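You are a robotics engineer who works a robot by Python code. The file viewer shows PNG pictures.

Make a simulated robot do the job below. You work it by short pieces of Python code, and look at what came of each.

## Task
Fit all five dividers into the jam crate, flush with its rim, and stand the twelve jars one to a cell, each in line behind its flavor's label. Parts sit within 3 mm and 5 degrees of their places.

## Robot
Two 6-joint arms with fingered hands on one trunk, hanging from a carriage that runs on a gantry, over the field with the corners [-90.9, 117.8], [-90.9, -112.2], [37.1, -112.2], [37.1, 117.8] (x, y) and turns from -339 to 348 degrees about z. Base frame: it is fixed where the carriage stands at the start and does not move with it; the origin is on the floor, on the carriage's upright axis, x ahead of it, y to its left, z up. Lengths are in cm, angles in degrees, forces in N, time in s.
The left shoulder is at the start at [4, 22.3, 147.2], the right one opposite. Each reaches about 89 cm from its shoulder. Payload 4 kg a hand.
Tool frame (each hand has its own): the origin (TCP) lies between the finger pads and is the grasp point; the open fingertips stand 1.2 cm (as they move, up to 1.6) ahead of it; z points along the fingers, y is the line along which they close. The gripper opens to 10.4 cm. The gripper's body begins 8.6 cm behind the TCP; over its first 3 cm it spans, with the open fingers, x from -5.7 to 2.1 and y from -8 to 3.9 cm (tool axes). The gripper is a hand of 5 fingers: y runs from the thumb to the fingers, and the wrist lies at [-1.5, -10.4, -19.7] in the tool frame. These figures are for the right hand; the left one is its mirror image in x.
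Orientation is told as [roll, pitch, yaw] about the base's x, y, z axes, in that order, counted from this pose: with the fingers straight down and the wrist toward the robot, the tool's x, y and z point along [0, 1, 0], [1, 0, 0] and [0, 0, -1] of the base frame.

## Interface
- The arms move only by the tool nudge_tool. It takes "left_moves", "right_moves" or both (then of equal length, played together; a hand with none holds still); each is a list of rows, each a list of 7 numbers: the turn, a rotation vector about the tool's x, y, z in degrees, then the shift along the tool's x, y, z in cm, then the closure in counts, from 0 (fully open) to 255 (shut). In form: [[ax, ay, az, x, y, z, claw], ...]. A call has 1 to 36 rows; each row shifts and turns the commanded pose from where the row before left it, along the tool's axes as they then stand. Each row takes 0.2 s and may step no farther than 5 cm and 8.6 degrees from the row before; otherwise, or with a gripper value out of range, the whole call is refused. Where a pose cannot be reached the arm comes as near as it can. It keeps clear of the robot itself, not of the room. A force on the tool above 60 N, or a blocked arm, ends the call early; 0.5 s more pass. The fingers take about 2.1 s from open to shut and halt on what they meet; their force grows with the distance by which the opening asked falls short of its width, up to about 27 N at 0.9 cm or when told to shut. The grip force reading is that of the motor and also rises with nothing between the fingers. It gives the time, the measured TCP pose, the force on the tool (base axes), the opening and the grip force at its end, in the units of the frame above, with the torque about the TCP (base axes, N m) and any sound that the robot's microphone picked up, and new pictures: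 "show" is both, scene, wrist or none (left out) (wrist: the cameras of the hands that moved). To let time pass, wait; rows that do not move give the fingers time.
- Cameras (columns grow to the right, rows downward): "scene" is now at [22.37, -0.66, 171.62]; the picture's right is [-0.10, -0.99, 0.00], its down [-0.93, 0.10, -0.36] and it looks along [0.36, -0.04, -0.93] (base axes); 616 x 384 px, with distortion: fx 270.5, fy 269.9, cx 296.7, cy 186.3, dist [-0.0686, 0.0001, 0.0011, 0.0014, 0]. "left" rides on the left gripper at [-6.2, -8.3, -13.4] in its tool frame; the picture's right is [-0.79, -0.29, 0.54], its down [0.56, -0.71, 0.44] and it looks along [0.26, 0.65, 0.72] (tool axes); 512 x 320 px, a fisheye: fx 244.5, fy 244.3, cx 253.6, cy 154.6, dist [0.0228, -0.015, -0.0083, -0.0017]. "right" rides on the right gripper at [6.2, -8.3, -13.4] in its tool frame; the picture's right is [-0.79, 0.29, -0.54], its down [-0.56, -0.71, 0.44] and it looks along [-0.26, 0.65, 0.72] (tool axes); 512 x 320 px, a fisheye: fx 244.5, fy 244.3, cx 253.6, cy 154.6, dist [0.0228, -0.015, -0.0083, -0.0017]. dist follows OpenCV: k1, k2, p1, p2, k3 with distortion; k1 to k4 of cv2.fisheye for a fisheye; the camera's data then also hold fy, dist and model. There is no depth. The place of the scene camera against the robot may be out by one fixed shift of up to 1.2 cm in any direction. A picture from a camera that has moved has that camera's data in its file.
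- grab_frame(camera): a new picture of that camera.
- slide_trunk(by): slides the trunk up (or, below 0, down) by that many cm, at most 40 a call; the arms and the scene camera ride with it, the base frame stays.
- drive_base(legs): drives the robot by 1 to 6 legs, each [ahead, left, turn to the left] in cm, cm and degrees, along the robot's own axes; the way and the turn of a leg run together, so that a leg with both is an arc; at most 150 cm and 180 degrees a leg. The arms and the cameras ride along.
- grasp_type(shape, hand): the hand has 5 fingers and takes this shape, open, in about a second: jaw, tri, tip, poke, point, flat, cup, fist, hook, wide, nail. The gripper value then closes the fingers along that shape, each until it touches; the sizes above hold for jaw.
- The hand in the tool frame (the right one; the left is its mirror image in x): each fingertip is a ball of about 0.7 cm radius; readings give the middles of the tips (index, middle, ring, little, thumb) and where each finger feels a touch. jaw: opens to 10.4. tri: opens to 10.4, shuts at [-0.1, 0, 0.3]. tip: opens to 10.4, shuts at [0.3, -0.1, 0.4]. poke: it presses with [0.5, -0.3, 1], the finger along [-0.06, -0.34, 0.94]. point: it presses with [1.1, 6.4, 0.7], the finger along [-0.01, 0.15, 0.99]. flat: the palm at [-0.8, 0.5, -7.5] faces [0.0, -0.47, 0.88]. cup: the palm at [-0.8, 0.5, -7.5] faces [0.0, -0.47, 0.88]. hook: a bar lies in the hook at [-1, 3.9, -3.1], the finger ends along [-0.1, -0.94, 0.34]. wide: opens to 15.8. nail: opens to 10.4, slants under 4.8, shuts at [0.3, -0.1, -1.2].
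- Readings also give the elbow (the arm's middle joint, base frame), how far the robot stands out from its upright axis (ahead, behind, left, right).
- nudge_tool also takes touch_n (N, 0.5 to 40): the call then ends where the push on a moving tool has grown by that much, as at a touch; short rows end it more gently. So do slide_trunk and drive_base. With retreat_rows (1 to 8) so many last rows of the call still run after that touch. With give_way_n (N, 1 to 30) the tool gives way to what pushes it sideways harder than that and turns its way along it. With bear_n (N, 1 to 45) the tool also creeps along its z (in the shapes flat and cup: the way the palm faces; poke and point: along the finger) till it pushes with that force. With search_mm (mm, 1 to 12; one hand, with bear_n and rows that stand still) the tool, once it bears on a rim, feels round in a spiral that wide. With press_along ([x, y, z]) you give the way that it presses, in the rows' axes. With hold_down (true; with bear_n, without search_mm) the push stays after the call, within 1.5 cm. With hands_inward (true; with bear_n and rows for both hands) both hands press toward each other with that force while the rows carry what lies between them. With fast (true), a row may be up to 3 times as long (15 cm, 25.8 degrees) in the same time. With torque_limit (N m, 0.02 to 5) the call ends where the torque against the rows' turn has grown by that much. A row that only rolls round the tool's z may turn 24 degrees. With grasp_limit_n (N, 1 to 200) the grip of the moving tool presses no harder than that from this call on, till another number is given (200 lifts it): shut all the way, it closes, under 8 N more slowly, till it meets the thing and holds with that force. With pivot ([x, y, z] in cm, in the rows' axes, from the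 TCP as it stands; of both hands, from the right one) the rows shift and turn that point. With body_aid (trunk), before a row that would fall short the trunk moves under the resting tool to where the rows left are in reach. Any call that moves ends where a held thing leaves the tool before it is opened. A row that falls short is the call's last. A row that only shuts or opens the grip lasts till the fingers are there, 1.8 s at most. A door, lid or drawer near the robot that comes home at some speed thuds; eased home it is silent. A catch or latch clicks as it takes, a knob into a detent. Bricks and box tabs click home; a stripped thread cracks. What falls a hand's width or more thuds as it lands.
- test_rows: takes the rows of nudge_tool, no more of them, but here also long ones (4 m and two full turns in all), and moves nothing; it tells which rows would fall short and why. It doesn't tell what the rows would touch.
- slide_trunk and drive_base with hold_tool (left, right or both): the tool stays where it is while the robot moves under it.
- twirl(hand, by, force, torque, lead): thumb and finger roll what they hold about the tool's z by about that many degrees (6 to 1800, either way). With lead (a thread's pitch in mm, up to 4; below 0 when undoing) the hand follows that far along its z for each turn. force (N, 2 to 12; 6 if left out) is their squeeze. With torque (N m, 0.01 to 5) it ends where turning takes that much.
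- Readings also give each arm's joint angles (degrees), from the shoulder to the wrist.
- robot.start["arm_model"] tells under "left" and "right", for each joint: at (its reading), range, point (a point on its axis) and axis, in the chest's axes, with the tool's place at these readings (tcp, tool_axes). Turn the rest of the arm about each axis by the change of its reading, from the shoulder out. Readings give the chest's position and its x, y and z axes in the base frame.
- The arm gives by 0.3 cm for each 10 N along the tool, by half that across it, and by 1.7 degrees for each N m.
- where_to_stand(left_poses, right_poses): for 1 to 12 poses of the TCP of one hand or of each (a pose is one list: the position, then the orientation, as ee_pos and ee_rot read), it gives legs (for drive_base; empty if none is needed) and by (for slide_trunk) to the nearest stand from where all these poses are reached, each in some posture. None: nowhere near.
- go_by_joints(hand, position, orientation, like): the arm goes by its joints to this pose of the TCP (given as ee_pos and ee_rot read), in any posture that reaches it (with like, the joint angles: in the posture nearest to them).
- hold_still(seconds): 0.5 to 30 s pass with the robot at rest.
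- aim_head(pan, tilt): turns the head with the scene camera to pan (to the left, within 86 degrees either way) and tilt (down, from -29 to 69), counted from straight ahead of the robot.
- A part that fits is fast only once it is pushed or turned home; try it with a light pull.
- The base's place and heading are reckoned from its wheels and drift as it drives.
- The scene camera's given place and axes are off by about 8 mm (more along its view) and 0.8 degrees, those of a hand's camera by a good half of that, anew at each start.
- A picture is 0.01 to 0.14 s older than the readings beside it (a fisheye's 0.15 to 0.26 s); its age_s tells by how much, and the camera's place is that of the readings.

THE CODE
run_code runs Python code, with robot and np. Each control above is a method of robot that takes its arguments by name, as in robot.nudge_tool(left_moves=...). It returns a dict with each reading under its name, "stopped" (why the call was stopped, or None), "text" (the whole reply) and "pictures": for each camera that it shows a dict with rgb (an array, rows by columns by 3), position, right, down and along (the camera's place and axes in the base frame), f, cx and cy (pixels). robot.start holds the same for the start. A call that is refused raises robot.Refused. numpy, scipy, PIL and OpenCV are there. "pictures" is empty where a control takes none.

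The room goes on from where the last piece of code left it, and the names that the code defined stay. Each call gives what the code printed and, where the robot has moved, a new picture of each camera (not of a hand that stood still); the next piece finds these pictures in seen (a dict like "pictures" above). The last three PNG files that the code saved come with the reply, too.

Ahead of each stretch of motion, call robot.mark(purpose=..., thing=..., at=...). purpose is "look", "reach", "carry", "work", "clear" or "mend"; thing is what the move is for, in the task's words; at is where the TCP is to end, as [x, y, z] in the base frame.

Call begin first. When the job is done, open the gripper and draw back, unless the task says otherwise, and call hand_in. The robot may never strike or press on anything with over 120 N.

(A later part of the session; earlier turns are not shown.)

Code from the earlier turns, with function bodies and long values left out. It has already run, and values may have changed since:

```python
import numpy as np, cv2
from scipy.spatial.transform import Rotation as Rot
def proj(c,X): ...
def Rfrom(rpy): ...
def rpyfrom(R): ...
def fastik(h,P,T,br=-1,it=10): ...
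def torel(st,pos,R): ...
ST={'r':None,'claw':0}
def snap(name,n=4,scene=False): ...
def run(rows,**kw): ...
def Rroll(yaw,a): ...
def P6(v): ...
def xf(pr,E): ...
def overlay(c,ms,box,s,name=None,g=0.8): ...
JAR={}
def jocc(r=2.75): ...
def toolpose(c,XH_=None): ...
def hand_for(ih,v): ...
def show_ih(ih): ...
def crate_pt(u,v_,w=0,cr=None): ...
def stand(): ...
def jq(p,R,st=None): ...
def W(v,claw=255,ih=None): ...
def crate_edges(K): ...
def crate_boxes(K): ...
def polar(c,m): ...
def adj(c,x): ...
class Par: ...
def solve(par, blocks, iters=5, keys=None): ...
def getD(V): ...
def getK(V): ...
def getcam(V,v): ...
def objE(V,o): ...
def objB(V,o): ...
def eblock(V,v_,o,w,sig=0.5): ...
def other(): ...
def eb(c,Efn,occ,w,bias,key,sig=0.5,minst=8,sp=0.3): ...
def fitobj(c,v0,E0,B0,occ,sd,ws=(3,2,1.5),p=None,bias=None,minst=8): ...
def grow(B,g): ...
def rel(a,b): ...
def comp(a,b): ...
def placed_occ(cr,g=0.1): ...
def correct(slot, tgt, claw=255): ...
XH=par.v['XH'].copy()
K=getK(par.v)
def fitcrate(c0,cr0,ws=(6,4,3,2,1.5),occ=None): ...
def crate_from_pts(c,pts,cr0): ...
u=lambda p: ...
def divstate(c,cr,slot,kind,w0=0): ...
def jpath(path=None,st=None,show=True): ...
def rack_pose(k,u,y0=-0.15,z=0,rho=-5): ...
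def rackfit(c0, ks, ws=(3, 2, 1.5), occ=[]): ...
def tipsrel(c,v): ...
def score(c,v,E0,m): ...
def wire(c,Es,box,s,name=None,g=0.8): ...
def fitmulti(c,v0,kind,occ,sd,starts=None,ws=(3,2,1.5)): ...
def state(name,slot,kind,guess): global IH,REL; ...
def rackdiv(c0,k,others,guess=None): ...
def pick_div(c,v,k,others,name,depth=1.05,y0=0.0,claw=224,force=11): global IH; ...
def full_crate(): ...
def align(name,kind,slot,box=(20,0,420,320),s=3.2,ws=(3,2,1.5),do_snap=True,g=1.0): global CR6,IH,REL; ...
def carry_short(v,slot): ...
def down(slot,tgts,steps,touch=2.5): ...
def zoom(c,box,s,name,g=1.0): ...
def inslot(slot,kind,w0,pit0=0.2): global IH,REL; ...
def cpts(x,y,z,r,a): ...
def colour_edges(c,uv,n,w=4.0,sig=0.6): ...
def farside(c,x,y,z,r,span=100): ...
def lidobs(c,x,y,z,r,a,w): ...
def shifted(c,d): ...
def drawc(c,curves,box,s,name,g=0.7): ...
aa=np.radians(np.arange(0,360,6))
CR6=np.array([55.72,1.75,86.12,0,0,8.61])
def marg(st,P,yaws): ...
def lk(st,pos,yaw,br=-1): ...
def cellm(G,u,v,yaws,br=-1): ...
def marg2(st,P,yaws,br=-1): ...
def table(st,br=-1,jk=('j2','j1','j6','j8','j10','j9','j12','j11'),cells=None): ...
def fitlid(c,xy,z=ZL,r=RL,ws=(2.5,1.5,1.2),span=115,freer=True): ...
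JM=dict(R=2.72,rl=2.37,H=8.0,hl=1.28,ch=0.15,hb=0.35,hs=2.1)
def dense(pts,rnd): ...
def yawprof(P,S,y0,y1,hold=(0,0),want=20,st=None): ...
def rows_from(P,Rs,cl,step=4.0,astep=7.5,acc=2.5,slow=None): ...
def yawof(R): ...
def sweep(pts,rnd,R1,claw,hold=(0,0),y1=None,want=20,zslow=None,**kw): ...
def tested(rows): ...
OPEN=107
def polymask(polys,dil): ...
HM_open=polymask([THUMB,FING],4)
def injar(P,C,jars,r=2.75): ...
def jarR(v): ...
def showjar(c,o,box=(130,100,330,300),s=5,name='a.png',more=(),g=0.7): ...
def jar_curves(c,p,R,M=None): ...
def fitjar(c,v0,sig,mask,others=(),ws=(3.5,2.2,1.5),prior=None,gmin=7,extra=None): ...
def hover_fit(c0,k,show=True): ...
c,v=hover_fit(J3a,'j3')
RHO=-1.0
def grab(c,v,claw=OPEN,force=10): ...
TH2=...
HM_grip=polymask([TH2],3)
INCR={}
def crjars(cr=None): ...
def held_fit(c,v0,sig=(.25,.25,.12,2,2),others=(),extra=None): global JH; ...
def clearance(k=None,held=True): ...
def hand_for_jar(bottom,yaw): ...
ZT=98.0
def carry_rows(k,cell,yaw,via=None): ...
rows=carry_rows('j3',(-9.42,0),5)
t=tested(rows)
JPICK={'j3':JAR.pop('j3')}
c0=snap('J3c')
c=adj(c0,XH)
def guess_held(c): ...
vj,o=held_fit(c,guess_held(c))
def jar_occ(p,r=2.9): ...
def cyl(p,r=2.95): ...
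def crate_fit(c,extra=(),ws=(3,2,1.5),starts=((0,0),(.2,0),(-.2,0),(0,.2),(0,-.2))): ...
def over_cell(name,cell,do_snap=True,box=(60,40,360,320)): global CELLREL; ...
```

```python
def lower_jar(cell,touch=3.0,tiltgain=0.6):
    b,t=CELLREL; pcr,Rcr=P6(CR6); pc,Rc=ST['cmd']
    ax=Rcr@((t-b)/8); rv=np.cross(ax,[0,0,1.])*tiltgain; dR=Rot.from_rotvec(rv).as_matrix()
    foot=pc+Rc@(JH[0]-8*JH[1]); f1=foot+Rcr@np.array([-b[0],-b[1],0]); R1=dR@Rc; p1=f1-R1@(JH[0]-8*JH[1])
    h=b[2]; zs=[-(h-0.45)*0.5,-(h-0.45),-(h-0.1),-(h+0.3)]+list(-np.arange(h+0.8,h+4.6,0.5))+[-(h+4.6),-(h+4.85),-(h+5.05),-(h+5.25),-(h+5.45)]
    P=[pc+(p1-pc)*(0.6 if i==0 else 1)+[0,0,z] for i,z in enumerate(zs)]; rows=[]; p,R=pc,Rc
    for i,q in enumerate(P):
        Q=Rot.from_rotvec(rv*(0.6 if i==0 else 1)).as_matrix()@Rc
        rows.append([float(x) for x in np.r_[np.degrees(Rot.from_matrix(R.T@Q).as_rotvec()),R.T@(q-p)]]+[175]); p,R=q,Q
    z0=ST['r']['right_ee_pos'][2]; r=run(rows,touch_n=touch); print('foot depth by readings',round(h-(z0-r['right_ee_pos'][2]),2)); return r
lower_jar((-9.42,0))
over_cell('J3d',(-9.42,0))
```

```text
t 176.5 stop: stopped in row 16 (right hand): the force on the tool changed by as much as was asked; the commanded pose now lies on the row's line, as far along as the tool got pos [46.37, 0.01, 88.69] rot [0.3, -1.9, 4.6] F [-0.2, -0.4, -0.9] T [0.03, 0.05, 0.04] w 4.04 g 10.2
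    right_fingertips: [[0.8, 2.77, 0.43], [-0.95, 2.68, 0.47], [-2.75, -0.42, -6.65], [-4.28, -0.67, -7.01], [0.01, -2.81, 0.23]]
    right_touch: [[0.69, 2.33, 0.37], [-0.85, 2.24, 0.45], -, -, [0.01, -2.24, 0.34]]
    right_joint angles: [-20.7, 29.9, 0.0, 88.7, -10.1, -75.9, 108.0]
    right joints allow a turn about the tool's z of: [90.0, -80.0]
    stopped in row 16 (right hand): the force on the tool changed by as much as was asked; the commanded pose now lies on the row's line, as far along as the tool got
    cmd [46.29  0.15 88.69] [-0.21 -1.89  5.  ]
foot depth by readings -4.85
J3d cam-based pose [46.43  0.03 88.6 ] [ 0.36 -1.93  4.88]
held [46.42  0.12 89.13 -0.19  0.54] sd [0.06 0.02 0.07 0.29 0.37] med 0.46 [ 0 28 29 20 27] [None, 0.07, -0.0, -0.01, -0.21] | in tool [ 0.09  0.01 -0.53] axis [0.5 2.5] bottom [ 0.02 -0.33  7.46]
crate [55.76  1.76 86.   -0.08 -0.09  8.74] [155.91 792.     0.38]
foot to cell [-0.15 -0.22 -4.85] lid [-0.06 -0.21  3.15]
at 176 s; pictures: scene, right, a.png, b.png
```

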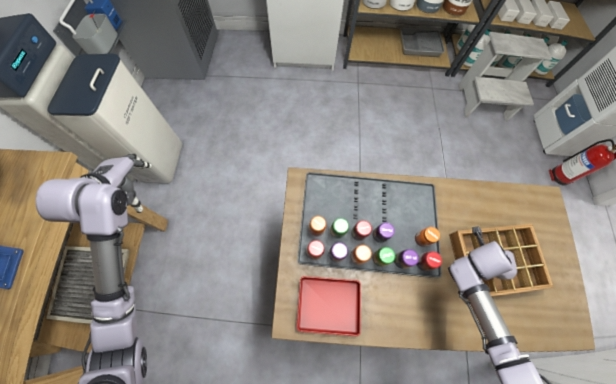

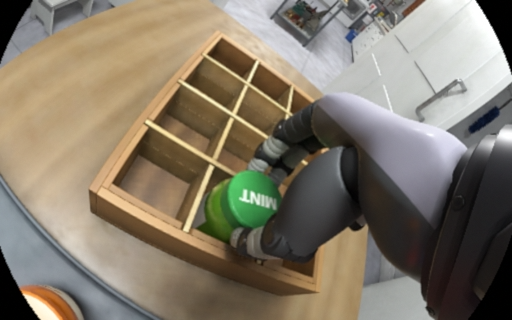

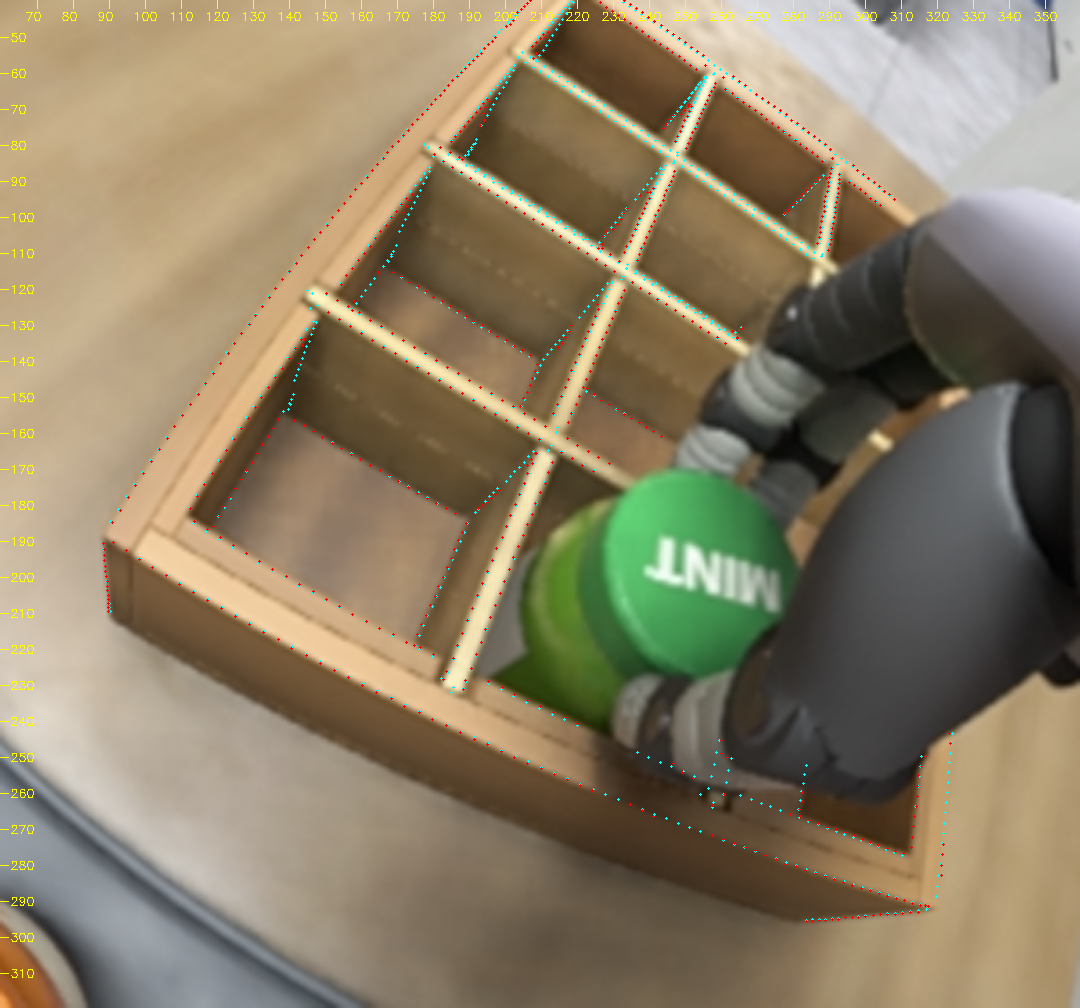

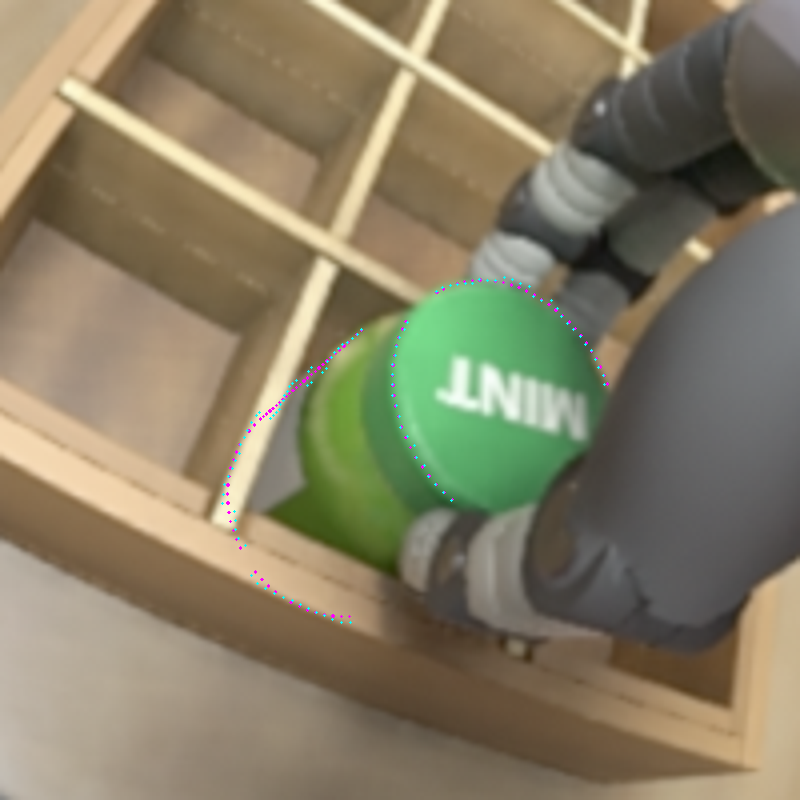

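```python
allj=dict(JAR); allj.update(JPICK)
cases=[(adj(J3a,XH),'j3',HM_open),(adj(J3b,XH),'j3',HM_grip),(adj(A6,XH),'j9',HM_open),(adj(A7,XH),'j9',HM_open),(adj(A6,XH),'j7',HM_open),(adj(A7,XH),'j7',HM_open),(adj(B1,XH),'j1',HM_open),(adj(B1,XH),'j2',HM_open)]
JM0=dict(JM)
for R_,hb in((2.69,0.35),(2.69,0.1),(2.72,0.2),(2.75,0.35)):
    JM.update(R=R_,hb=hb); print(R_,hb)
    for c_,k,mk in cases:
        v,o=fitjar(c_,np.r_[allj[k],0,0],[.4,.4,.08,3,3],mk,[allj[j] for j in allj if j!=k])
        d=c_['position'][:2]-v[:2]; d/=np.linalg.norm(d); ax=np.degrees(jarR(v)[:2,2])
        print('  ',k,v.round(2),'tilt toward cam',round(ax@d,2),'side',round(ax@[-d[1],d[0]],2),round(o['med'],2),o['n'],o['out'])
JM.update(JM0)
```

```text
2.69 0.35
   j3 [23.94  7.78 88.55 -0.7   0.22] tilt toward cam -0.44 side -0.58 0.33 [14 28 16 23 38] [-0.38, -0.17, -0.16, -0.08, 0.11]
   j3 [24.01  7.77 88.54 -0.05  0.92] tilt toward cam -0.89 side 0.26 0.28 [ 8 25 13 20 26] [-0.19, -0.23, -0.37, -0.12, -0.12]
   j9 [ 2.32  8.52 88.6  -0.39  0.23] tilt toward cam -0.21 side 0.4 0.27 [28 28 32 29 45] [-0.32, -0.1, -0.01, -0.03, 0.13]
   j9 [ 2.41  8.48 88.6  -0.21  0.27] tilt toward cam -0.03 side 0.33 0.22 [28 28 32 29 45] [-0.23, -0.28, 0.02, -0.02, 0.03]
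   j7 [ 9.51  8.3  88.63 -0.5   0.57] tilt toward cam -0.7 side 0.27 0.25 [28 28 27 29 33] [0.2, -0.04, -0.2, -0.01, 0.01]
   j7 [ 9.59  8.26 88.62 -0.46  0.56] tilt toward cam -0.66 side 0.29 0.28 [28 28 24 29 34] [0.16, -0.01, -0.37, -0.04, 0.1]
   j1 [31.25  7.36 88.52  0.06  1.93] tilt toward cam 1.53 side 1.18 0.46 [28 28 32 29 45] [0.24, -0.5, 0.04, -0.17, -0.19]
   j2 [30.93 -0.49 88.49 -0.02  1.45] tilt toward cam 1.44 side 0.12 0.57 [28 28 32 29 45] [0.05, -0.37, -0.09, -0.63, -0.44]
2.69 0.1
   j3 [23.95  7.78 88.55 -0.49 -0.12] tilt toward cam -0.05 side -0.5 0.29 [15 29 15 23 38] [-0.18, -0.14, -0.39, -0.1, 0.1]
   j3 [24.01  7.77 88.54 -0.07  0.96] tilt toward cam -0.92 side 0.25 0.3 [10 24 15 20 26] [-0.31, -0.23, -0.71, -0.1, -0.11]
   j9 [ 2.32  8.54 88.58 -0.02  0.41] tilt toward cam 0.2 side 0.36 0.28 [29 29 32 29 45] [-0.15, -0.06, -0.0, -0.08, -0.01]
   j9 [ 2.4   8.49 88.57  0.12  0.5 ] tilt toward cam 0.36 side 0.36 0.23 [29 29 32 29 45] [0.01, -0.1, 0.03, -0.07, 0.06]
   j7 [ 9.52  8.3  88.62 -0.46  0.58] tilt toward cam -0.68 side 0.3 0.32 [29 28 28 29 33] [0.19, -0.1, -0.43, -0.01, 0.05]
   j7 [ 9.59  8.26 88.62 -0.58  0.64] tilt toward cam -0.81 side 0.31 0.32 [29 29 28 29 34] [0.11, -0.2, -0.72, -0.05, 0.12]
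   j1 [31.25  7.36 88.51  0.21  2.18] tilt toward cam 1.82 side 1.23 0.47 [29 29 33 29 45] [0.37, -0.5, 0.09, -0.26, -0.21]
   j2 [30.93 -0.47 88.49 -0.17  1.97] tilt toward cam 1.95 side 0.3 0.54 [29 29 32 29 45] [0.09, -0.32, -0.1, -0.6, -0.51]
2.72 0.2
   j3 [23.96  7.78 88.54 -0.62 -0.23] tilt toward cam 0.01 side -0.66 0.43 [14 28 16 22 38] [-0.69, -0.28, -0.35, -0.15, 0.11]
   j3 [24.02  7.77 88.54 -0.29  0.81] tilt toward cam -0.86 side 0.0 0.49 [10 23 15 20 26] [-0.75, -0.27, -1.06, -0.12, -0.1]
   j9 [ 2.31  8.55 88.57  0.01  0.5 ] tilt toward cam 0.27 side 0.42 0.27 [28 28 32 29 45] [-0.46, -0.22, -0.01, -0.04, 0.01]
   j9 [ 2.4   8.5  88.56  0.16  0.54] tilt toward cam 0.42 side 0.37 0.23 [28 27 33 29 45] [-0.39, -0.38, 0.04, -0.03, 0.08]
   j7 [ 9.53  8.32 88.59 -0.08  0.34] tilt toward cam -0.22 side 0.27 0.24 [28 28 27 29 33] [0.1, -0.08, -0.17, 0.0, 0.03]
   j7 [ 9.6   8.28 88.58 -0.05  0.31] tilt toward cam -0.18 side 0.25 0.25 [28 28 24 29 34] [0.12, -0.08, -0.33, -0.05, 0.08]
   j1 [31.24  7.36 88.5   0.45  2.42] tilt toward cam 2.16 side 1.19 0.47 [28 28 32 29 45] [0.14, -0.7, 0.04, -0.29, -0.28]
   j2 [30.92 -0.47 88.48 -0.3   1.96] tilt toward cam 1.94 side 0.44 0.56 [28 28 32 29 45] [-0.06, -0.62, -0.06, -0.56, -0.54]
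2.75 0.35
   j3 [23.97  7.79 88.54 -1.44 -0.06] tilt toward cam -0.43 side -1.37 0.48 [12 28 16 22 38] [-1.32, -0.27, -0.8, -0.08, 0.05]
   j3 [24.01  7.77 88.55 -0.75  0.8 ] tilt toward cam -1.0 side -0.44 0.56 [ 9 24 14 20 26] [-1.5, -0.35, -1.53, -0.1, -0.1]
   j9 [ 2.31  8.55 88.56 -0.07  0.52] tilt toward cam 0.22 side 0.47 0.35 [28 28 33 29 45] [-0.82, -0.58, 0.07, -0.01, 0.05]
   j9 [ 2.39  8.5  88.56  0.14  0.54] tilt toward cam 0.41 side 0.38 0.31 [28 28 33 29 45] [-0.71, -0.68, 0.01, 0.0, 0.12]
   j7 [ 9.53  8.34 88.56  0.15  0.12] tilt toward cam 0.08 side 0.18 0.32 [28 28 27 29 33] [-0.24, -0.18, 0.22, -0.0, 0.1]
   j7 [ 9.61  8.3  88.55  0.18  0.1 ] tilt toward cam 0.12 side 0.17 0.26 [28 28 26 29 33] [-0.19, -0.1, 0.13, -0.06, 0.06]
   j1 [31.24  7.36 88.5   0.46  2.51] tilt toward cam 2.24 side 1.24 0.48 [28 28 32 29 45] [-0.1, -0.94, 0.02, -0.22, -0.23]
   j2 [30.92 -0.47 88.47 -0.5   1.92] tilt toward cam 1.88 side 0.63 0.54 [28 28 32 29 45] [-0.28, -0.91, -0.05, -0.52, -0.53]
at 176 s; pictures: none, as the robot has not moved
```

```python
JM['R']=2.665
def steps(ds,claw=175,**kw):
    pc,Rc=ST['cmd']; Rcr=P6(CR6)[1]
    return run([[0,0,0]+[float(x) for x in Rc.T@Rcr@np.array(d)]+[claw] for d in ds],**kw)
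steps([[0.04,0.13,0.08],[0.04,0.12,0.0],[0,0,-0.12],[0,0,-0.14]])
def in_cell(name,cell,do_snap=True):
    global CELLREL
    c0=snap(name) if do_snap else globals()[name]; c=adj(c0,XH); g=guess_held(c)
    v,o=fitjar(c,g,[.2,.2,.06,.3,.3],HM_grip,crjars(),extra=lambda P:P[:,2]>CR6[2]+0.3)
    cr,m,q=crate_fit(c,[cyl(v[:3])]); p,R=P6(cr); ax=jarR(v)[:,2]
    b=(v[:3]-8*ax-p)@R-[cell[0],cell[1],0]; t=(v[:3]-p)@R-[cell[0],cell[1],0]; pt,Rt=toolpose(c)
    print('lid in tool',((v[:3]-pt)@Rt).round(2),round(o['med'],2),o['n'],'crate',cr.round(2),np.round(q,2)); print('foot to cell',b.round(2),'lid',t.round(2)); ST['c']=c; ST['crv']=cr; ST['jv']=v
    overlay(c,[m],(60,40,360,320),3.6,'a.png',g=0.9); CELLREL=(b,t); return b,t
in_cell('J3e',(-9.42,0))
```

```text
t 177.5 stop: None pos [46.34, 0.48, 88.64] rot [0.3, -2.0, 4.8] F [0.5, -0.2, -0.6] T [-0.02, 0.02, 0.02] w 3.97 g 9.7
    right_fingertips: [[0.8, 2.77, 0.43], [-0.95, 2.68, 0.47], [-2.75, -0.42, -6.65], [-4.28, -0.67, -7.01], [0.01, -2.81, 0.23]]
    right_touch: [[0.73, 2.27, 0.37], [-0.86, 2.21, 0.45], -, -, [0.0, -2.44, 0.25]]
    right_joint angles: [-19.8, 29.8, 0.0, 87.9, -10.2, -75.8, 107.6]
    right joints allow a turn about the tool's z of: [90.0, -80.0]
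    cmd [46.34  0.41 88.51] [-0.21 -1.89  5.  ]
J3e cam-based pose [46.44  0.57 88.71] [ 0.39 -2.01  4.76]
lid in tool [ 0.11  0.02 -0.52] 0.35 [ 0  4  0 20 27] crate [55.63  1.84 86.1   0.1  -0.08  8.67] [132.92 744.     0.35]
foot to cell [ 0.08  0.22 -4.85] lid [0.16 0.24 3.15]
at 178 s; pictures: scene, right, a.png
```

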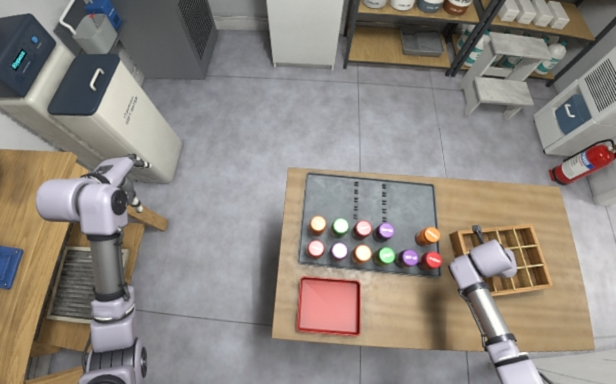

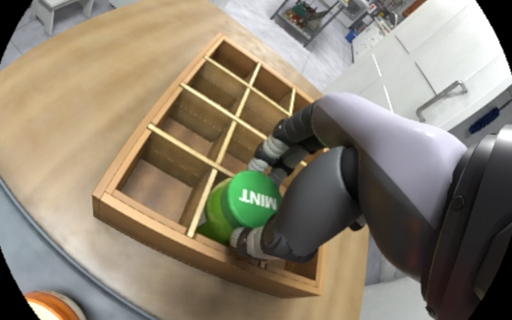

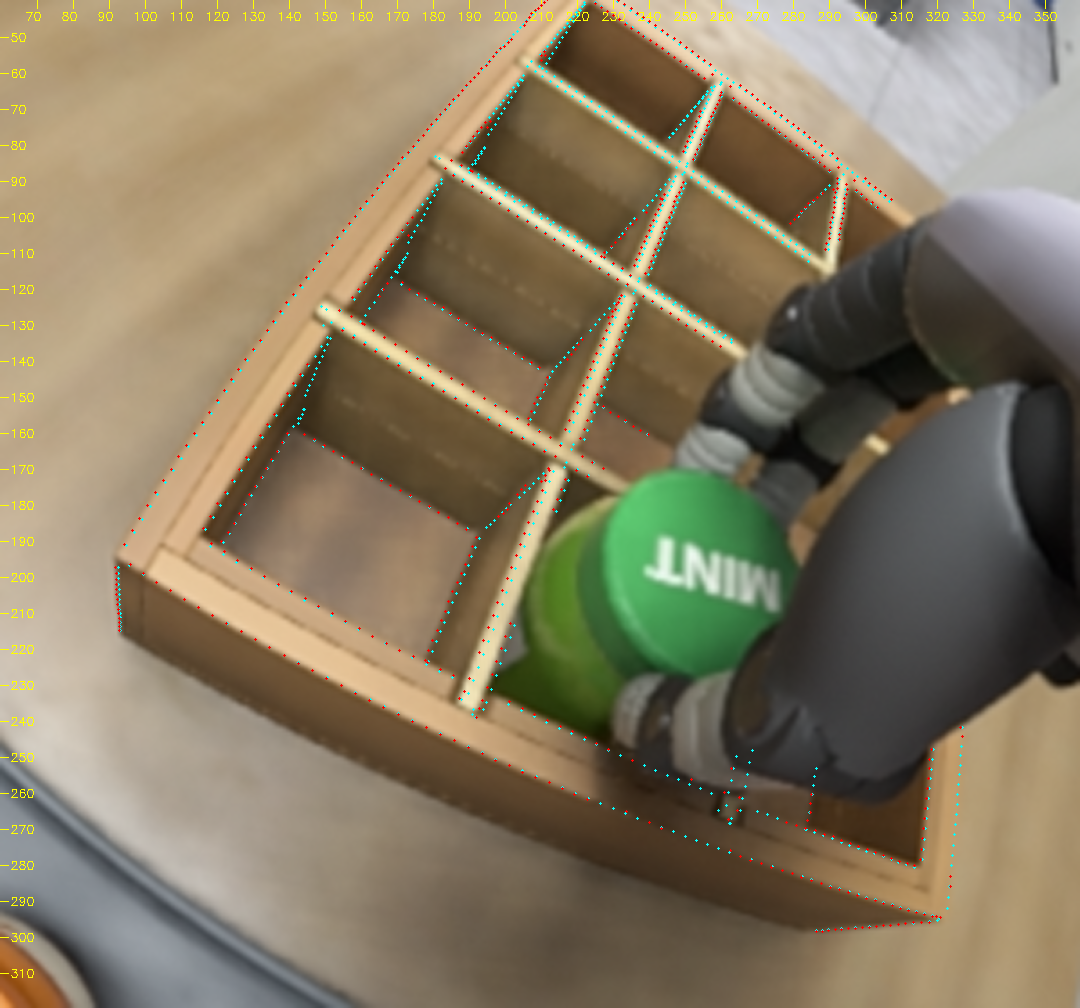

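```python
data=[([49.59,1.01,91.25],[-2.63,-3.41,9.17],[-21.7,36.2,89.6,-5.7,-75.7,104.1],[49.57,1.07,91.22]),
([49.34,0.77,89.48],[-3.62,-3.51,9.69],[-19.6,33.5,85.6,-7.9,-74.0,102.6],[49.37,0.95,89.42]),
([49.32,0.79,88.67],[-3.65,-3.61,10.18],[-19.3,32.7,84.3,-8.8,-72.6,102.3],[49.35,0.88,88.78]),
([49.38,0.87,88.47],[-2.79,-3.51,10.61],[-19.4,32.5,83.8,-9.3,-71.3,102.5],[49.31,0.91,88.42]),
([49.39,0.9,87.21],[-3.1,-3.48,10.6],[-18.0,31.2,80.7,-10.7,-69.3,102.3],[49.33,0.96,87.24]),
([49.39,0.88,85.44],[-3.15,-3.53,10.58],[-16.2,29.2,76.2,-12.9,-66.4,102.4],[49.27,0.94,85.44]),
([24.1,7.7,90.7],[0,0,55],[-14.9,4.9,99.8,-25.3,-60.6,55.7],[24.07,7.75,90.95]),
([23.83,7.71,87.92],[0,-1,55],[-14.2,4.1,93.1,-28.4,-54.9,59.1],[23.85,7.81,88.06]),
([46.46,0.3,94.35],[-0.13,-1.23,5],[-25.6,38.5,100.9,-1.3,-84.1,110.5],[46.42,0.41,94.39]),
([46.29,0.15,88.69],[-0.21,-1.89,5],[-20.7,29.9,88.7,-10.1,-75.9,108.0],[46.37,0.01,88.69]),
([46.34,0.41,88.51],[-0.21,-1.89,5],[-19.8,29.8,87.9,-10.2,-75.8,107.6],[46.34,0.48,88.64])]
for p,r_,q,pm in data:
    Q,m=fastik('right',*torel(stand(),np.array(p),Rfrom(r_)),it=30); print(Q[0].round(1),(np.array(q)-Q[0]).round(1),(np.array(pm)-p).round(2))
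print(ST['r']['text'])
```

```text
[-21.6  36.   89.9  -5.7 -76.4 103.6] [-0.1  0.2 -0.3  0.   0.7  0.5] [-0.02  0.06 -0.03]
[-19.8  33.3  86.1  -8.3 -74.5 101.9] [ 0.2  0.2 -0.5  0.4  0.5  0.7] [ 0.03  0.18 -0.06]
[-19.1  32.3  84.2  -9.5 -72.9 101.5] [-0.2  0.4  0.1  0.7  0.3  0.8] [0.03 0.09 0.11]
[-19.5  32.4  84.   -9.6 -71.4 102. ] [ 0.1  0.1 -0.2  0.3  0.1  0.5] [-0.07  0.04 -0.05]
[-17.9  31.   80.7 -11.  -69.6 101.6] [-0.1  0.2  0.   0.3  0.3  0.7] [-0.06  0.06  0.03]
[-16.   29.1  76.  -13.1 -66.6 101.6] [-0.2  0.1  0.2  0.2  0.2  0.8] [-0.12  0.06  0.  ]
[-14.8   4.7  99.4 -25.3 -60.6  55.5] [-0.1  0.2  0.4  0.   0.   0.2] [-0.03  0.05  0.25]
[-14.3   3.7  93.1 -28.9 -54.8  59. ] [ 0.1  0.4  0.   0.5 -0.1  0.1] [0.02 0.1  0.14]
[-25.5  38.  101.1  -1.9 -84.6 109.8] [-0.1  0.5 -0.2  0.6  0.5  0.7] [-0.04  0.11  0.04]
[-20.4  29.7  88.6 -10.1 -76.4 107.2] [-0.3  0.2  0.1 -0.   0.5  0.8] [ 0.08 -0.14  0.  ]
[-19.7  29.5  87.8 -10.2 -76.  106.9] [-0.1  0.3  0.1  0.   0.2  0.7] [0.   0.07 0.13]
time: 177.5
left_ee_pos: [-50.57, 8.94, 111.0]
left_ee_rot: [0.0, 0.0, 100.4]
left_wrist_force: [0.0, 0.0, 0.6]
left_wrist_torque: [0.01, -0.02, -0.01]
left_gripper_width: 10.34
left_grasp_force: 0.1
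left_shape: jaw
left_fingertips: [[-1.07, 5.77, 0.31], [0.99, 5.95, 0.43], [3.08, 5.86, 0.0], [5.49, 5.48, -1.83], [-0.02, -5.99, 0.23]]
left_joint angles: [11.4, 21.2, 0.0, 112.0, 19.1, -85.0, 7.8]
left_elbow: [-42.02, -29.25, 116.59]
right_ee_pos: [46.34, 0.48, 88.64]
right_ee_rot: [0.3, -2.0, 4.8]
right_wrist_force: [0.5, -0.2, -0.6]
right_wrist_torque: [-0.02, 0.02, 0.02]
right_gripper_width: 3.97
right_grasp_force: 9.7
right_shape: tri
right_fingertips: [[0.8, 2.77, 0.43], [-0.95, 2.68, 0.47], [-2.75, -0.42, -6.65], [-4.28, -0.67, -7.01], [0.01, -2.81, 0.23]]
right_touch: [[0.73, 2.27, 0.37], [-0.86, 2.21, 0.45], -, -, [0.0, -2.44, 0.25]]
right_joint angles: [-19.8, 29.8, 0.0, 87.9, -10.2, -75.8, 107.6]
right_elbow: [33.93, -31.83, 118.37]
right joints allow a turn about the tool's z of: [90.0, -80.0]
trunk travel left (down, up): [-72.5, 7.5]
robot x, y, heading: [-5.53, -35.28, 100.2]
stands out: [59.6, 10.2, 42.5, 63.6]
chest position: [-5.3, -35.72, 147.17]
chest axes: [[-0.1804, 0.9836, -0.0001], [-0.9836, -0.1804, 0.0], [0.0, 0.0001, 1.0]]
head pan, tilt: [-5.9, 68.8]
at 178 s; pictures: none, as the robot has not moved
```

```python
steps([[-0.08,-0.16,0.0],[0,0,0]])
in_cell('J3f',(-9.42,0))
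```

```text
t 178.0 stop: None pos [46.32, 0.39, 88.76] rot [0.4, -2.0, 4.8] F [0.8, 1.7, 1.5] T [-0.01, 0.0, 0.0] w 4.0 g 9.7
    right_fingertips: [[0.8, 2.77, 0.43], [-0.95, 2.68, 0.47], [-2.75, -0.42, -6.65], [-4.28, -0.67, -7.01], [-0.1, -2.95, 0.33]]
    right_touch: [[0.86, 2.39, 0.41], [-0.86, 2.23, 0.39], -, -, [0.01, -2.35, 0.29]]
    right_joint angles: [-20.2, 29.7, 0.0, 88.1, -10.3, -75.8, 107.8]
    right joints allow a turn about the tool's z of: [90.0, -80.0]
    cmd [46.28  0.24 88.51] [-0.21 -1.89  5.  ]
J3f cam-based pose [46.32  0.39 88.73] [ 0.43 -2.01  4.81]
lid in tool [ 0.08  0.05 -0.52] 0.59 [ 0  4  0 20 26] crate [55.58  1.67 86.14 -0.06 -0.1   8.64] [140.5  753.     0.39]
foot to cell [ 0.04  0.2  -4.87] lid [0.12 0.19 3.13]
at 178 s; pictures: scene, a.png
```

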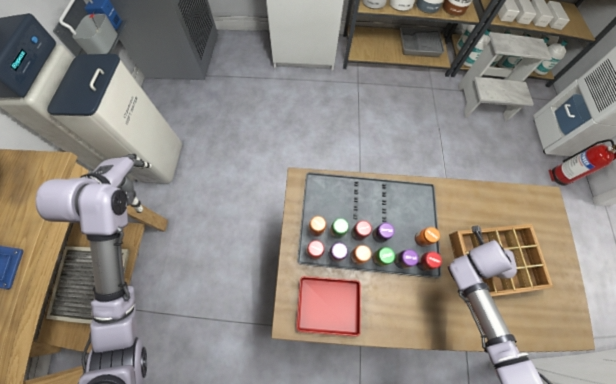

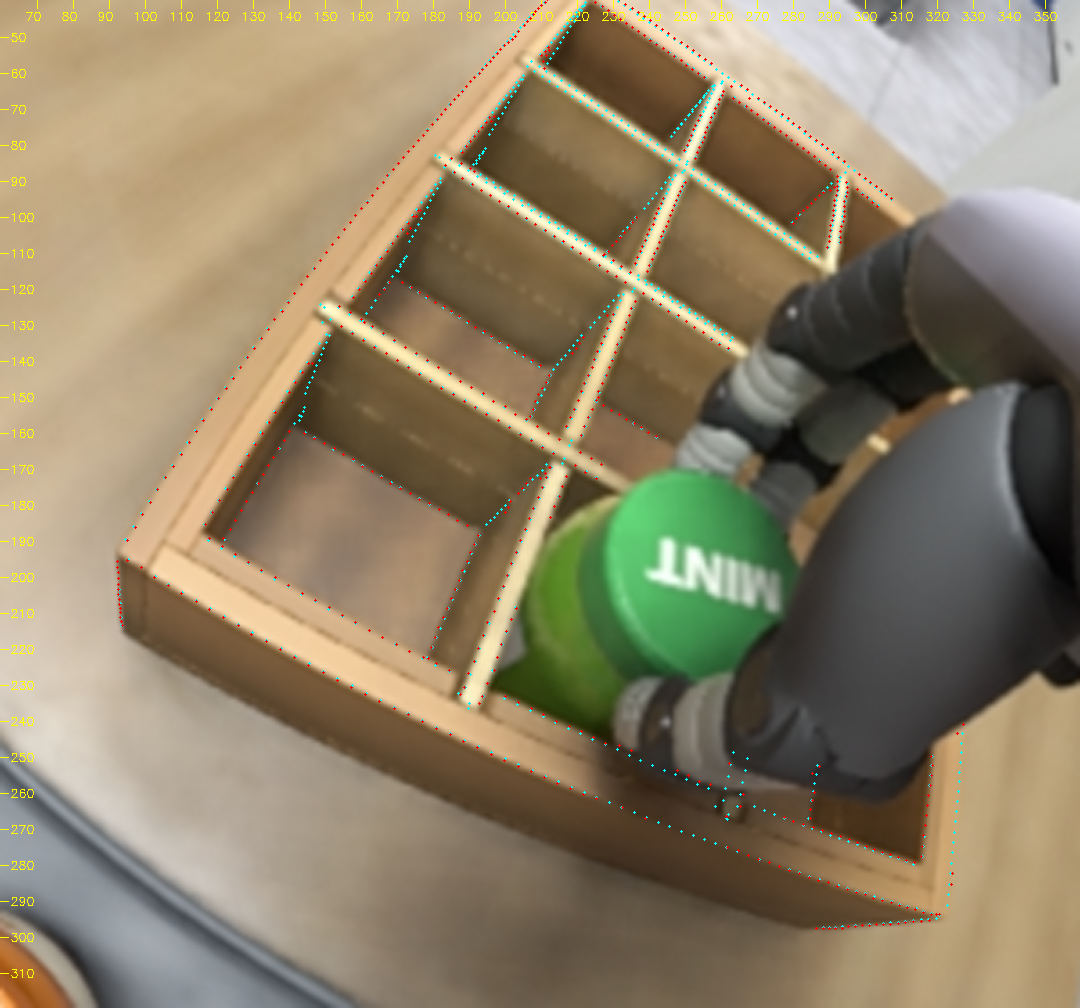

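```python
NAME={'j1':'peach','j2':'cherry','j3':'mint','j4':'plum','j5':'plum','j6':'mint','j7':'cherry','j8':'peach','j9':'mint','j10':'plum','j11':'peach','j12':'cherry'}
REL_CLAW=124; LID_T=np.array([-0.06,0.05,-0.28])
def reach_rows(k,yaw,via=None,z=92.6):
    pc,Rc=ST['cmd']; Rh=Rroll(yaw,RHO); ph=np.r_[JAR[k][:2]-(Rh@LID_T)[:2],90.6]
    pts=[np.r_[pc[:2],z]]+([np.r_[via,z]] if via is not None else [])+[np.r_[ph[:2],z],ph]
    return sweep(pts,[(2.2,4)]+([12] if via is not None else [])+[(5,1.6)],Rh,([0,3,10],[REL_CLAW,REL_CLAW,OPEN]),hold=(2.0,1.0),zslow=(2.5,2.0,2.0,2.0),acc=(1.6,1.8))
def release_and_reach(kprev,cell,k,yaw,via=None,mmin=9):
    rows=reach_rows(k,yaw,via); t=tested(rows); assert 'every row is in reach' in t and ST['m'].min()>=mmin
    pc,Rc=ST['cmd']; robot.mark(purpose='clear',thing=NAME[kprev]+' jar',at=[float(a) for a in pc+[0,0,3]])
    run([[0]*6+[REL_CLAW]]*2); INCR[kprev]=cell
    robot.mark(purpose='reach',thing=NAME[k]+' jar',at=[float(a) for a in np.r_[JAR[k][:2],88.2]])
    run(rows+[[0]*6+[OPEN]]); c0=snap('H'+k,scene=True); return hover_fit(c0,k)
def scene_check(S,name='c.png'):
    cr,m,cS=fitcrate(S,CR6,ws=(2,1.5),occ=[cyl(j,3.3) for j in crjars()]); p,R=P6(cr); cv=[]
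    for k,(u,v_) in INCR.items():
        j=xf((p,R),np.array([[u,v_,3.07]]))[0]; o=fitlid(cS,j,z=j[2]-0.06,ws=(1.5,1.2),span=180)
        if o is not None: print(k,NAME[k],((np.r_[o[:2],j[2]]-j)@R)[:2].round(2),o[2:4].round(2)); cv.append((cpts(*o[:2],j[2]-0.06,o[2],aa),(0,0,255)))
    uv=proj(cS,p[None])[0].round().astype(int); drawc(cS,cv,(uv[0]-65,uv[1]-50,uv[0]+65,uv[1]+50),8,name,1.0); return cr
c,v=release_and_reach('j3',(-9.42,0),'j6',100,via=[30,4.5])
scene_check(SHj6)
```

```text
16 rows; margins [39, 39, 39, 39, 39, 39, 38, 36, 35, 34, 32, 30, 27, 23, 20, 21] max dq [ 3.  3.  5.  4.  3. 11.]
every row is in reach
right fingertips at the last pose, as now bent (base frame): [[15.3, 3.0, 90.3], [17.1, 3.2, 90.3], [19.3, 0.3, 97.2], [20.9, 0.2, 97.6], [17.1, -2.5, 90.2]]
t 180.0 stop: None pos [46.31, 0.36, 88.79] rot [0.3, -2.0, 4.7] F [-0.6, 1.0, -0.2] T [-0.02, 0.01, 0.02] w 5.31 g 0.0
    right_mean force: [0.18, 0.18, -0.02]
    right_fingertips: [[0.89, 3.4, 0.39], [-0.96, 3.45, 0.43], [-2.59, -0.68, -5.6], [-4.22, -0.97, -6.21], [0.05, -3.54, 0.25]]
    right_joint angles: [-20.2, 29.8, 0.0, 88.2, -10.1, -75.9, 107.7]
    right joints allow a turn about the tool's z of: [90.0, -80.0]
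    cmd [46.28  0.24 88.51] [-0.21 -1.89  5.  ]
t 183.7 stop: None pos [16.67, 0.22, 90.7] rot [-0.1, -1.4, 99.7] F [0.2, -0.2, 0.8] T [0.02, -0.01, 0.02] w 5.9 g 0.0
    right_fingertips: [[0.94, 3.64, 0.37], [-0.96, 3.7, 0.38], [-2.59, -0.68, -5.6], [-4.22, -0.97, -6.21], [0.04, -3.76, 0.18]]
    right_joint angles: [-29.2, 2.4, 0.0, 114.1, 0.5, -46.5, 2.3]
    right joints allow a turn about the tool's z of: [40.0, -130.0]
    cmd [16.54  0.11 90.6 ] [  0.  -1. 100.]
Hj6 cam-based pose [16.71  0.22 90.64] [-0.18 -1.36 99.77]
j6 [16.43  0.12 88.58 -0.01 -0.01] med 0.31 [12 28 29 12 39] [0.28, -0.01, 0.27, -0.62, 0.03] lid in tool [ 0.3  -0.11  2.06]
crate [55.82  1.61 86.12  0.    0.    8.48] [ 35.91 356.     0.29]
j3 mint [0.12 0.24] [2.35 0.19]
at 184 s; pictures: scene, right, a.png, c.png
```

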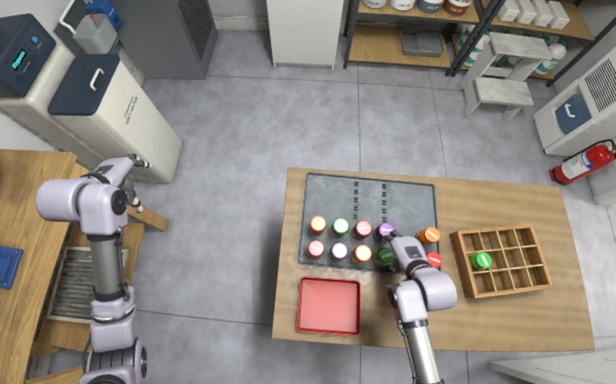

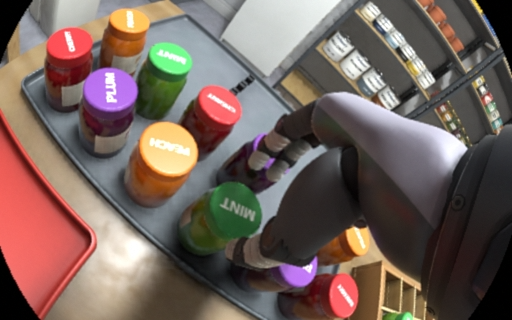

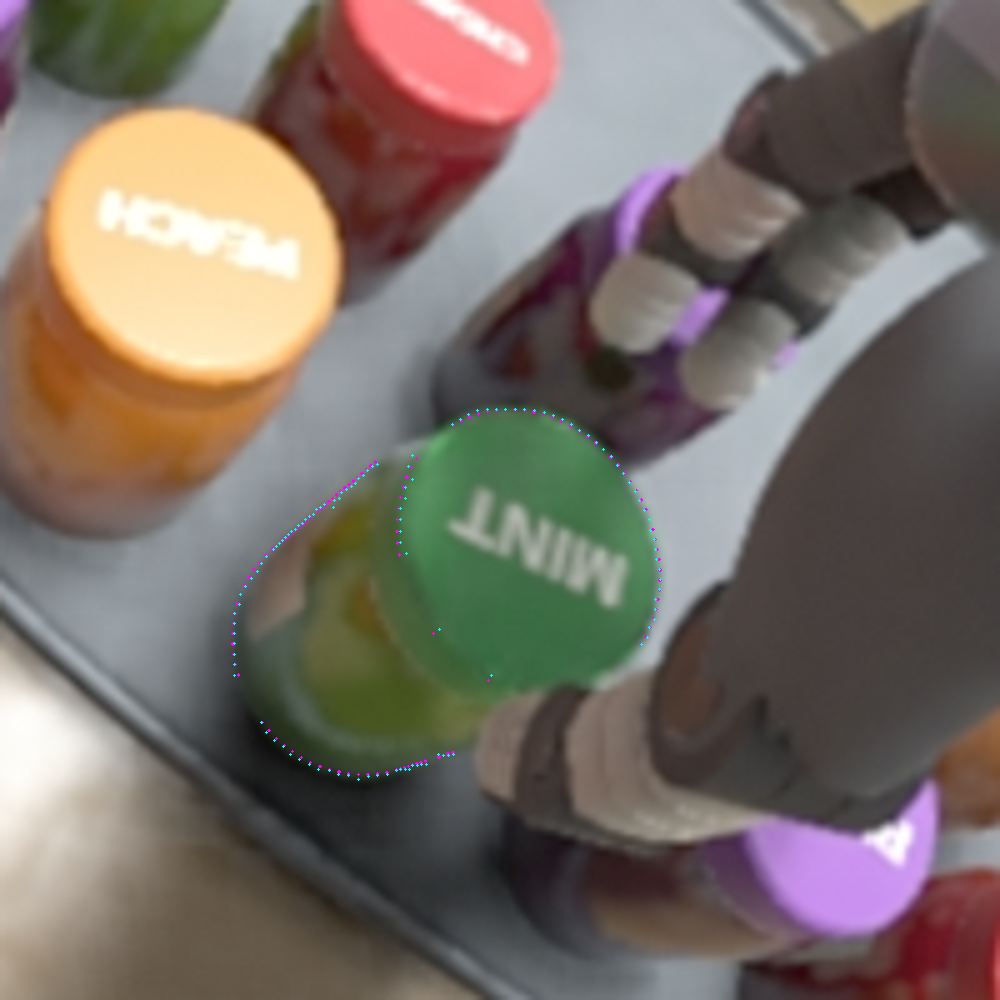

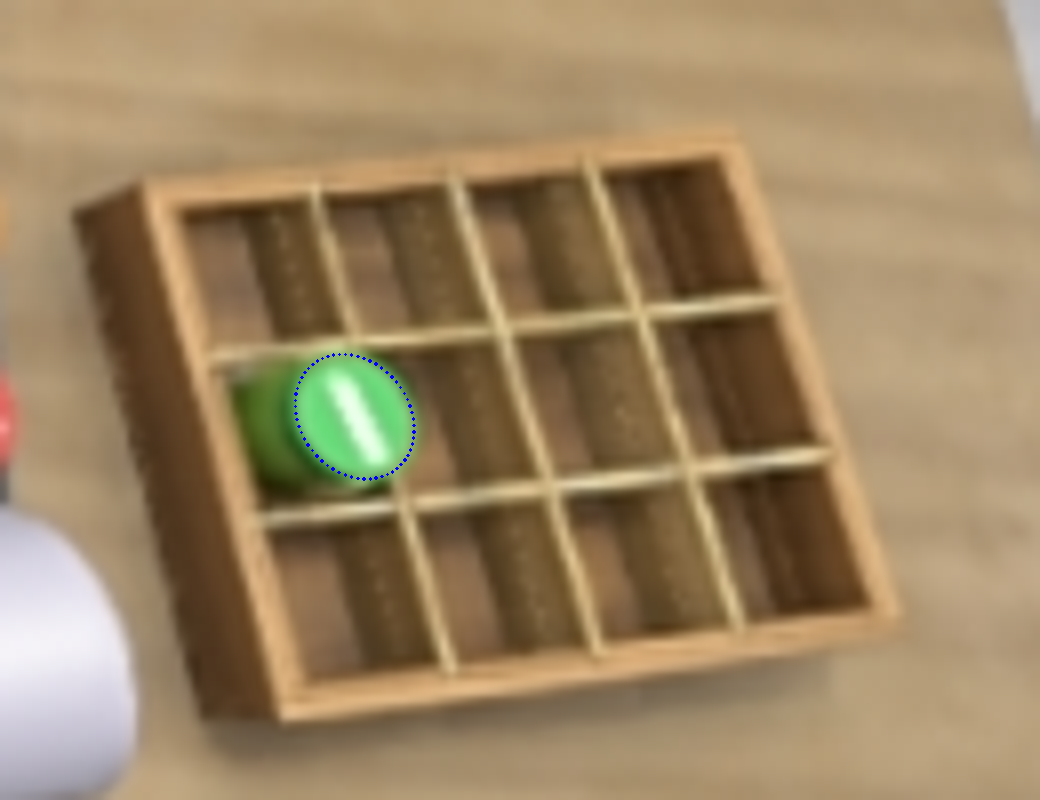

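```python
def carry_rows(k,cell,yaw,via=None):
    pc,Rc=ST['cmd']; p1,R1=hand_for_jar(crate_pt(*cell,0.7)-[0,0.07,0],yaw)
    pts=[np.r_[pc[:2],ZT]]+([np.r_[via,ZT]] if via is not None else [])+[np.r_[p1[:2],ZT],p1]
    rows=sweep(pts,[(3.5,5)]+([12] if via is not None else [])+[(4,2.3)],R1,175,hold=(1.5,3.5),zslow=(9,2.6,3.5,1.6),acc=(2.2,1.6)); return rows,clearance(k)
def pick_and_carry(c,v,k,cell,yaw,via=None,mmin=9):
    global JH
    grab(c,v); r=ST['r']
    assert 3.5<r['right_gripper_width']<4.5 and all(r['right_touch'][i] is not None and not isinstance(r['right_touch'][i],str) for i in(0,1,4)), r['right_touch']
    cg=adj(snap('G'+k,n=2),XH); vj,o=held_fit(cg,v,sig=(.2,.2,.12,.25,.25),others=[JAR[j] for j in JAR if j!=k]); ST['JH0']=JH
    return carry_only(k,cell,yaw,via,mmin)
def carry_only(k,cell,yaw,via=None,mmin=9):
    rows,cl=carry_rows(k,cell,yaw,via); t=tested(rows); assert 'every row is in reach' in t and ST['m'].min()>=mmin and cl>0.6
    robot.mark(purpose='carry',thing=NAME[k]+' jar',at=[float(a) for a in crate_pt(*cell,2.6)])
    run(rows+[[0]*6+[175]]); JPICK[k]=JAR.pop(k); assert not ST['r']['stopped']
    return over_cell('O'+k,cell)
print(ST['r']['right_touch'] if 'right_touch' in ST['r'] else None)
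pick_and_carry(c,v,'j6',(-9.42,-6.28),-5,via=[31,2.5])
```

```text
None
4 [-0.33 -0.16 -2.34]
t 184.9 stop: None pos [16.29, 0.25, 88.28] rot [-0.1, -1.3, 99.6] F [-0.1, 0.6, -0.2] T [0.0, 0.01, -0.01] w 5.9 g 0.1
    right_fingertips: [[0.94, 3.64, 0.37], [-0.96, 3.7, 0.38], [-2.59, -0.68, -5.6], [-4.22, -0.97, -6.21], [0.04, -3.76, 0.18]]
    right_joint angles: [-28.2, 1.3, 0.0, 109.2, 0.0, -42.6, 1.8]
    right joints allow a turn about the tool's z of: [40.0, -130.0]
    cmd [16.21 -0.04 88.26] [  0.  -1. 100.]
t 186.4 stop: None pos [16.3, 0.25, 88.26] rot [-0.1, -1.3, 99.6] F [0.2, 0.3, -0.4] T [0.0, 0.0, -0.03] w 4.03 g 10.5
    right_mean force: [-0.11, 0.17, -0.03]
    right_fingertips: [[0.76, 2.65, 0.49], [-0.99, 2.7, 0.37], [-2.66, -0.71, -6.2], [-4.21, -0.96, -6.69], [-0.05, -2.92, 0.33]]
    right_touch: [[0.64, 2.2, 0.35], [-0.88, 2.31, 0.41], -, -, [0.02, -2.39, 0.26]]
    right_joint angles: [-28.2, 1.3, 0.0, 109.2, 0.0, -42.5, 1.8]
    right joints allow a turn about the tool's z of: [40.0, -130.0]
    cmd [16.21 -0.04 88.26] [  0.  -1. 100.]
Gj6 cam-based pose [16.32  0.24 88.32] [-0.1  -1.45 99.63]
held [16.42  0.18 88.67 -0.04 -0.  ] sd [0.03 0.07 0.07 0.24 0.23] med 0.23 [ 5 28 27 10 24] [0.08, 0.01, 0.2, -0.97, 0.04] | in tool [-0.09 -0.07 -0.34] axis [-0.1  1.5] bottom [-0.08 -0.28  7.65]
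21 rows; margins [20, 19, 18, 16, 18, 18, 19, 21, 22, 23, 24, 25, 26, 26, 27, 27, 26, 25, 26, 26, 27] max dq [ 3.  5.  5.  5.  4. 10.]
least clearance to other jars 0.69
every row is in reach
right fingertips at the last pose, as now bent (base frame): [[50.2, -5.3, 94.1], [50.0, -7.1, 94.1], [46.3, -8.5, 100.6], [45.8, -9.9, 101.1], [44.5, -5.5, 94.0]]
t 191.1 stop: None pos [47.42, -5.77, 94.55] rot [0.3, -1.2, -5.1] F [0.1, -0.3, -3.1] T [0.03, 0.0, 0.01] w 4.07 g 9.9
    right_fingertips: [[0.76, 2.65, 0.49], [-0.99, 2.7, 0.37], [-2.66, -0.38, -6.54], [-4.35, -0.84, -7.02], [-0.05, -2.92, 0.33]]
    right_touch: [[0.62, 2.27, 0.37], [-0.9, 2.25, 0.38], -, -, [0.01, -2.39, 0.34]]
    right_joint angles: [-36.3, 43.2, 0.0, 107.1, 3.5, -87.6, 126.0]
    right joints allow a turn about the tool's z of: [60.0, -60.0]
    cmd [47.43 -5.86 94.48] [-0.1  -1.49 -5.  ]
Oj6 cam-based pose [47.41 -5.69 94.58] [ 0.45 -1.21 -5.16]
held [47.36 -5.83 94.85  1.61  1.36] sd [0.06 0.03 0.07 0.26 0.4 ] med 0.29 [10 28 33 19 25] [0.34, 0.16, -0.08, -0.09, -0.18] | in tool [-0.14 -0.04 -0.27] axis [-1.   2.7] bottom [ 0.   -0.41  7.72]
crate [55.71  1.92 86.11  0.11 -0.05  8.58] [ 249.36 1230.      0.34]
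foot to cell [-0.14  0.12  0.77] lid [ 0.02 -0.12  8.76]
at 191 s; pictures: scene, right, a.png, b.png
```

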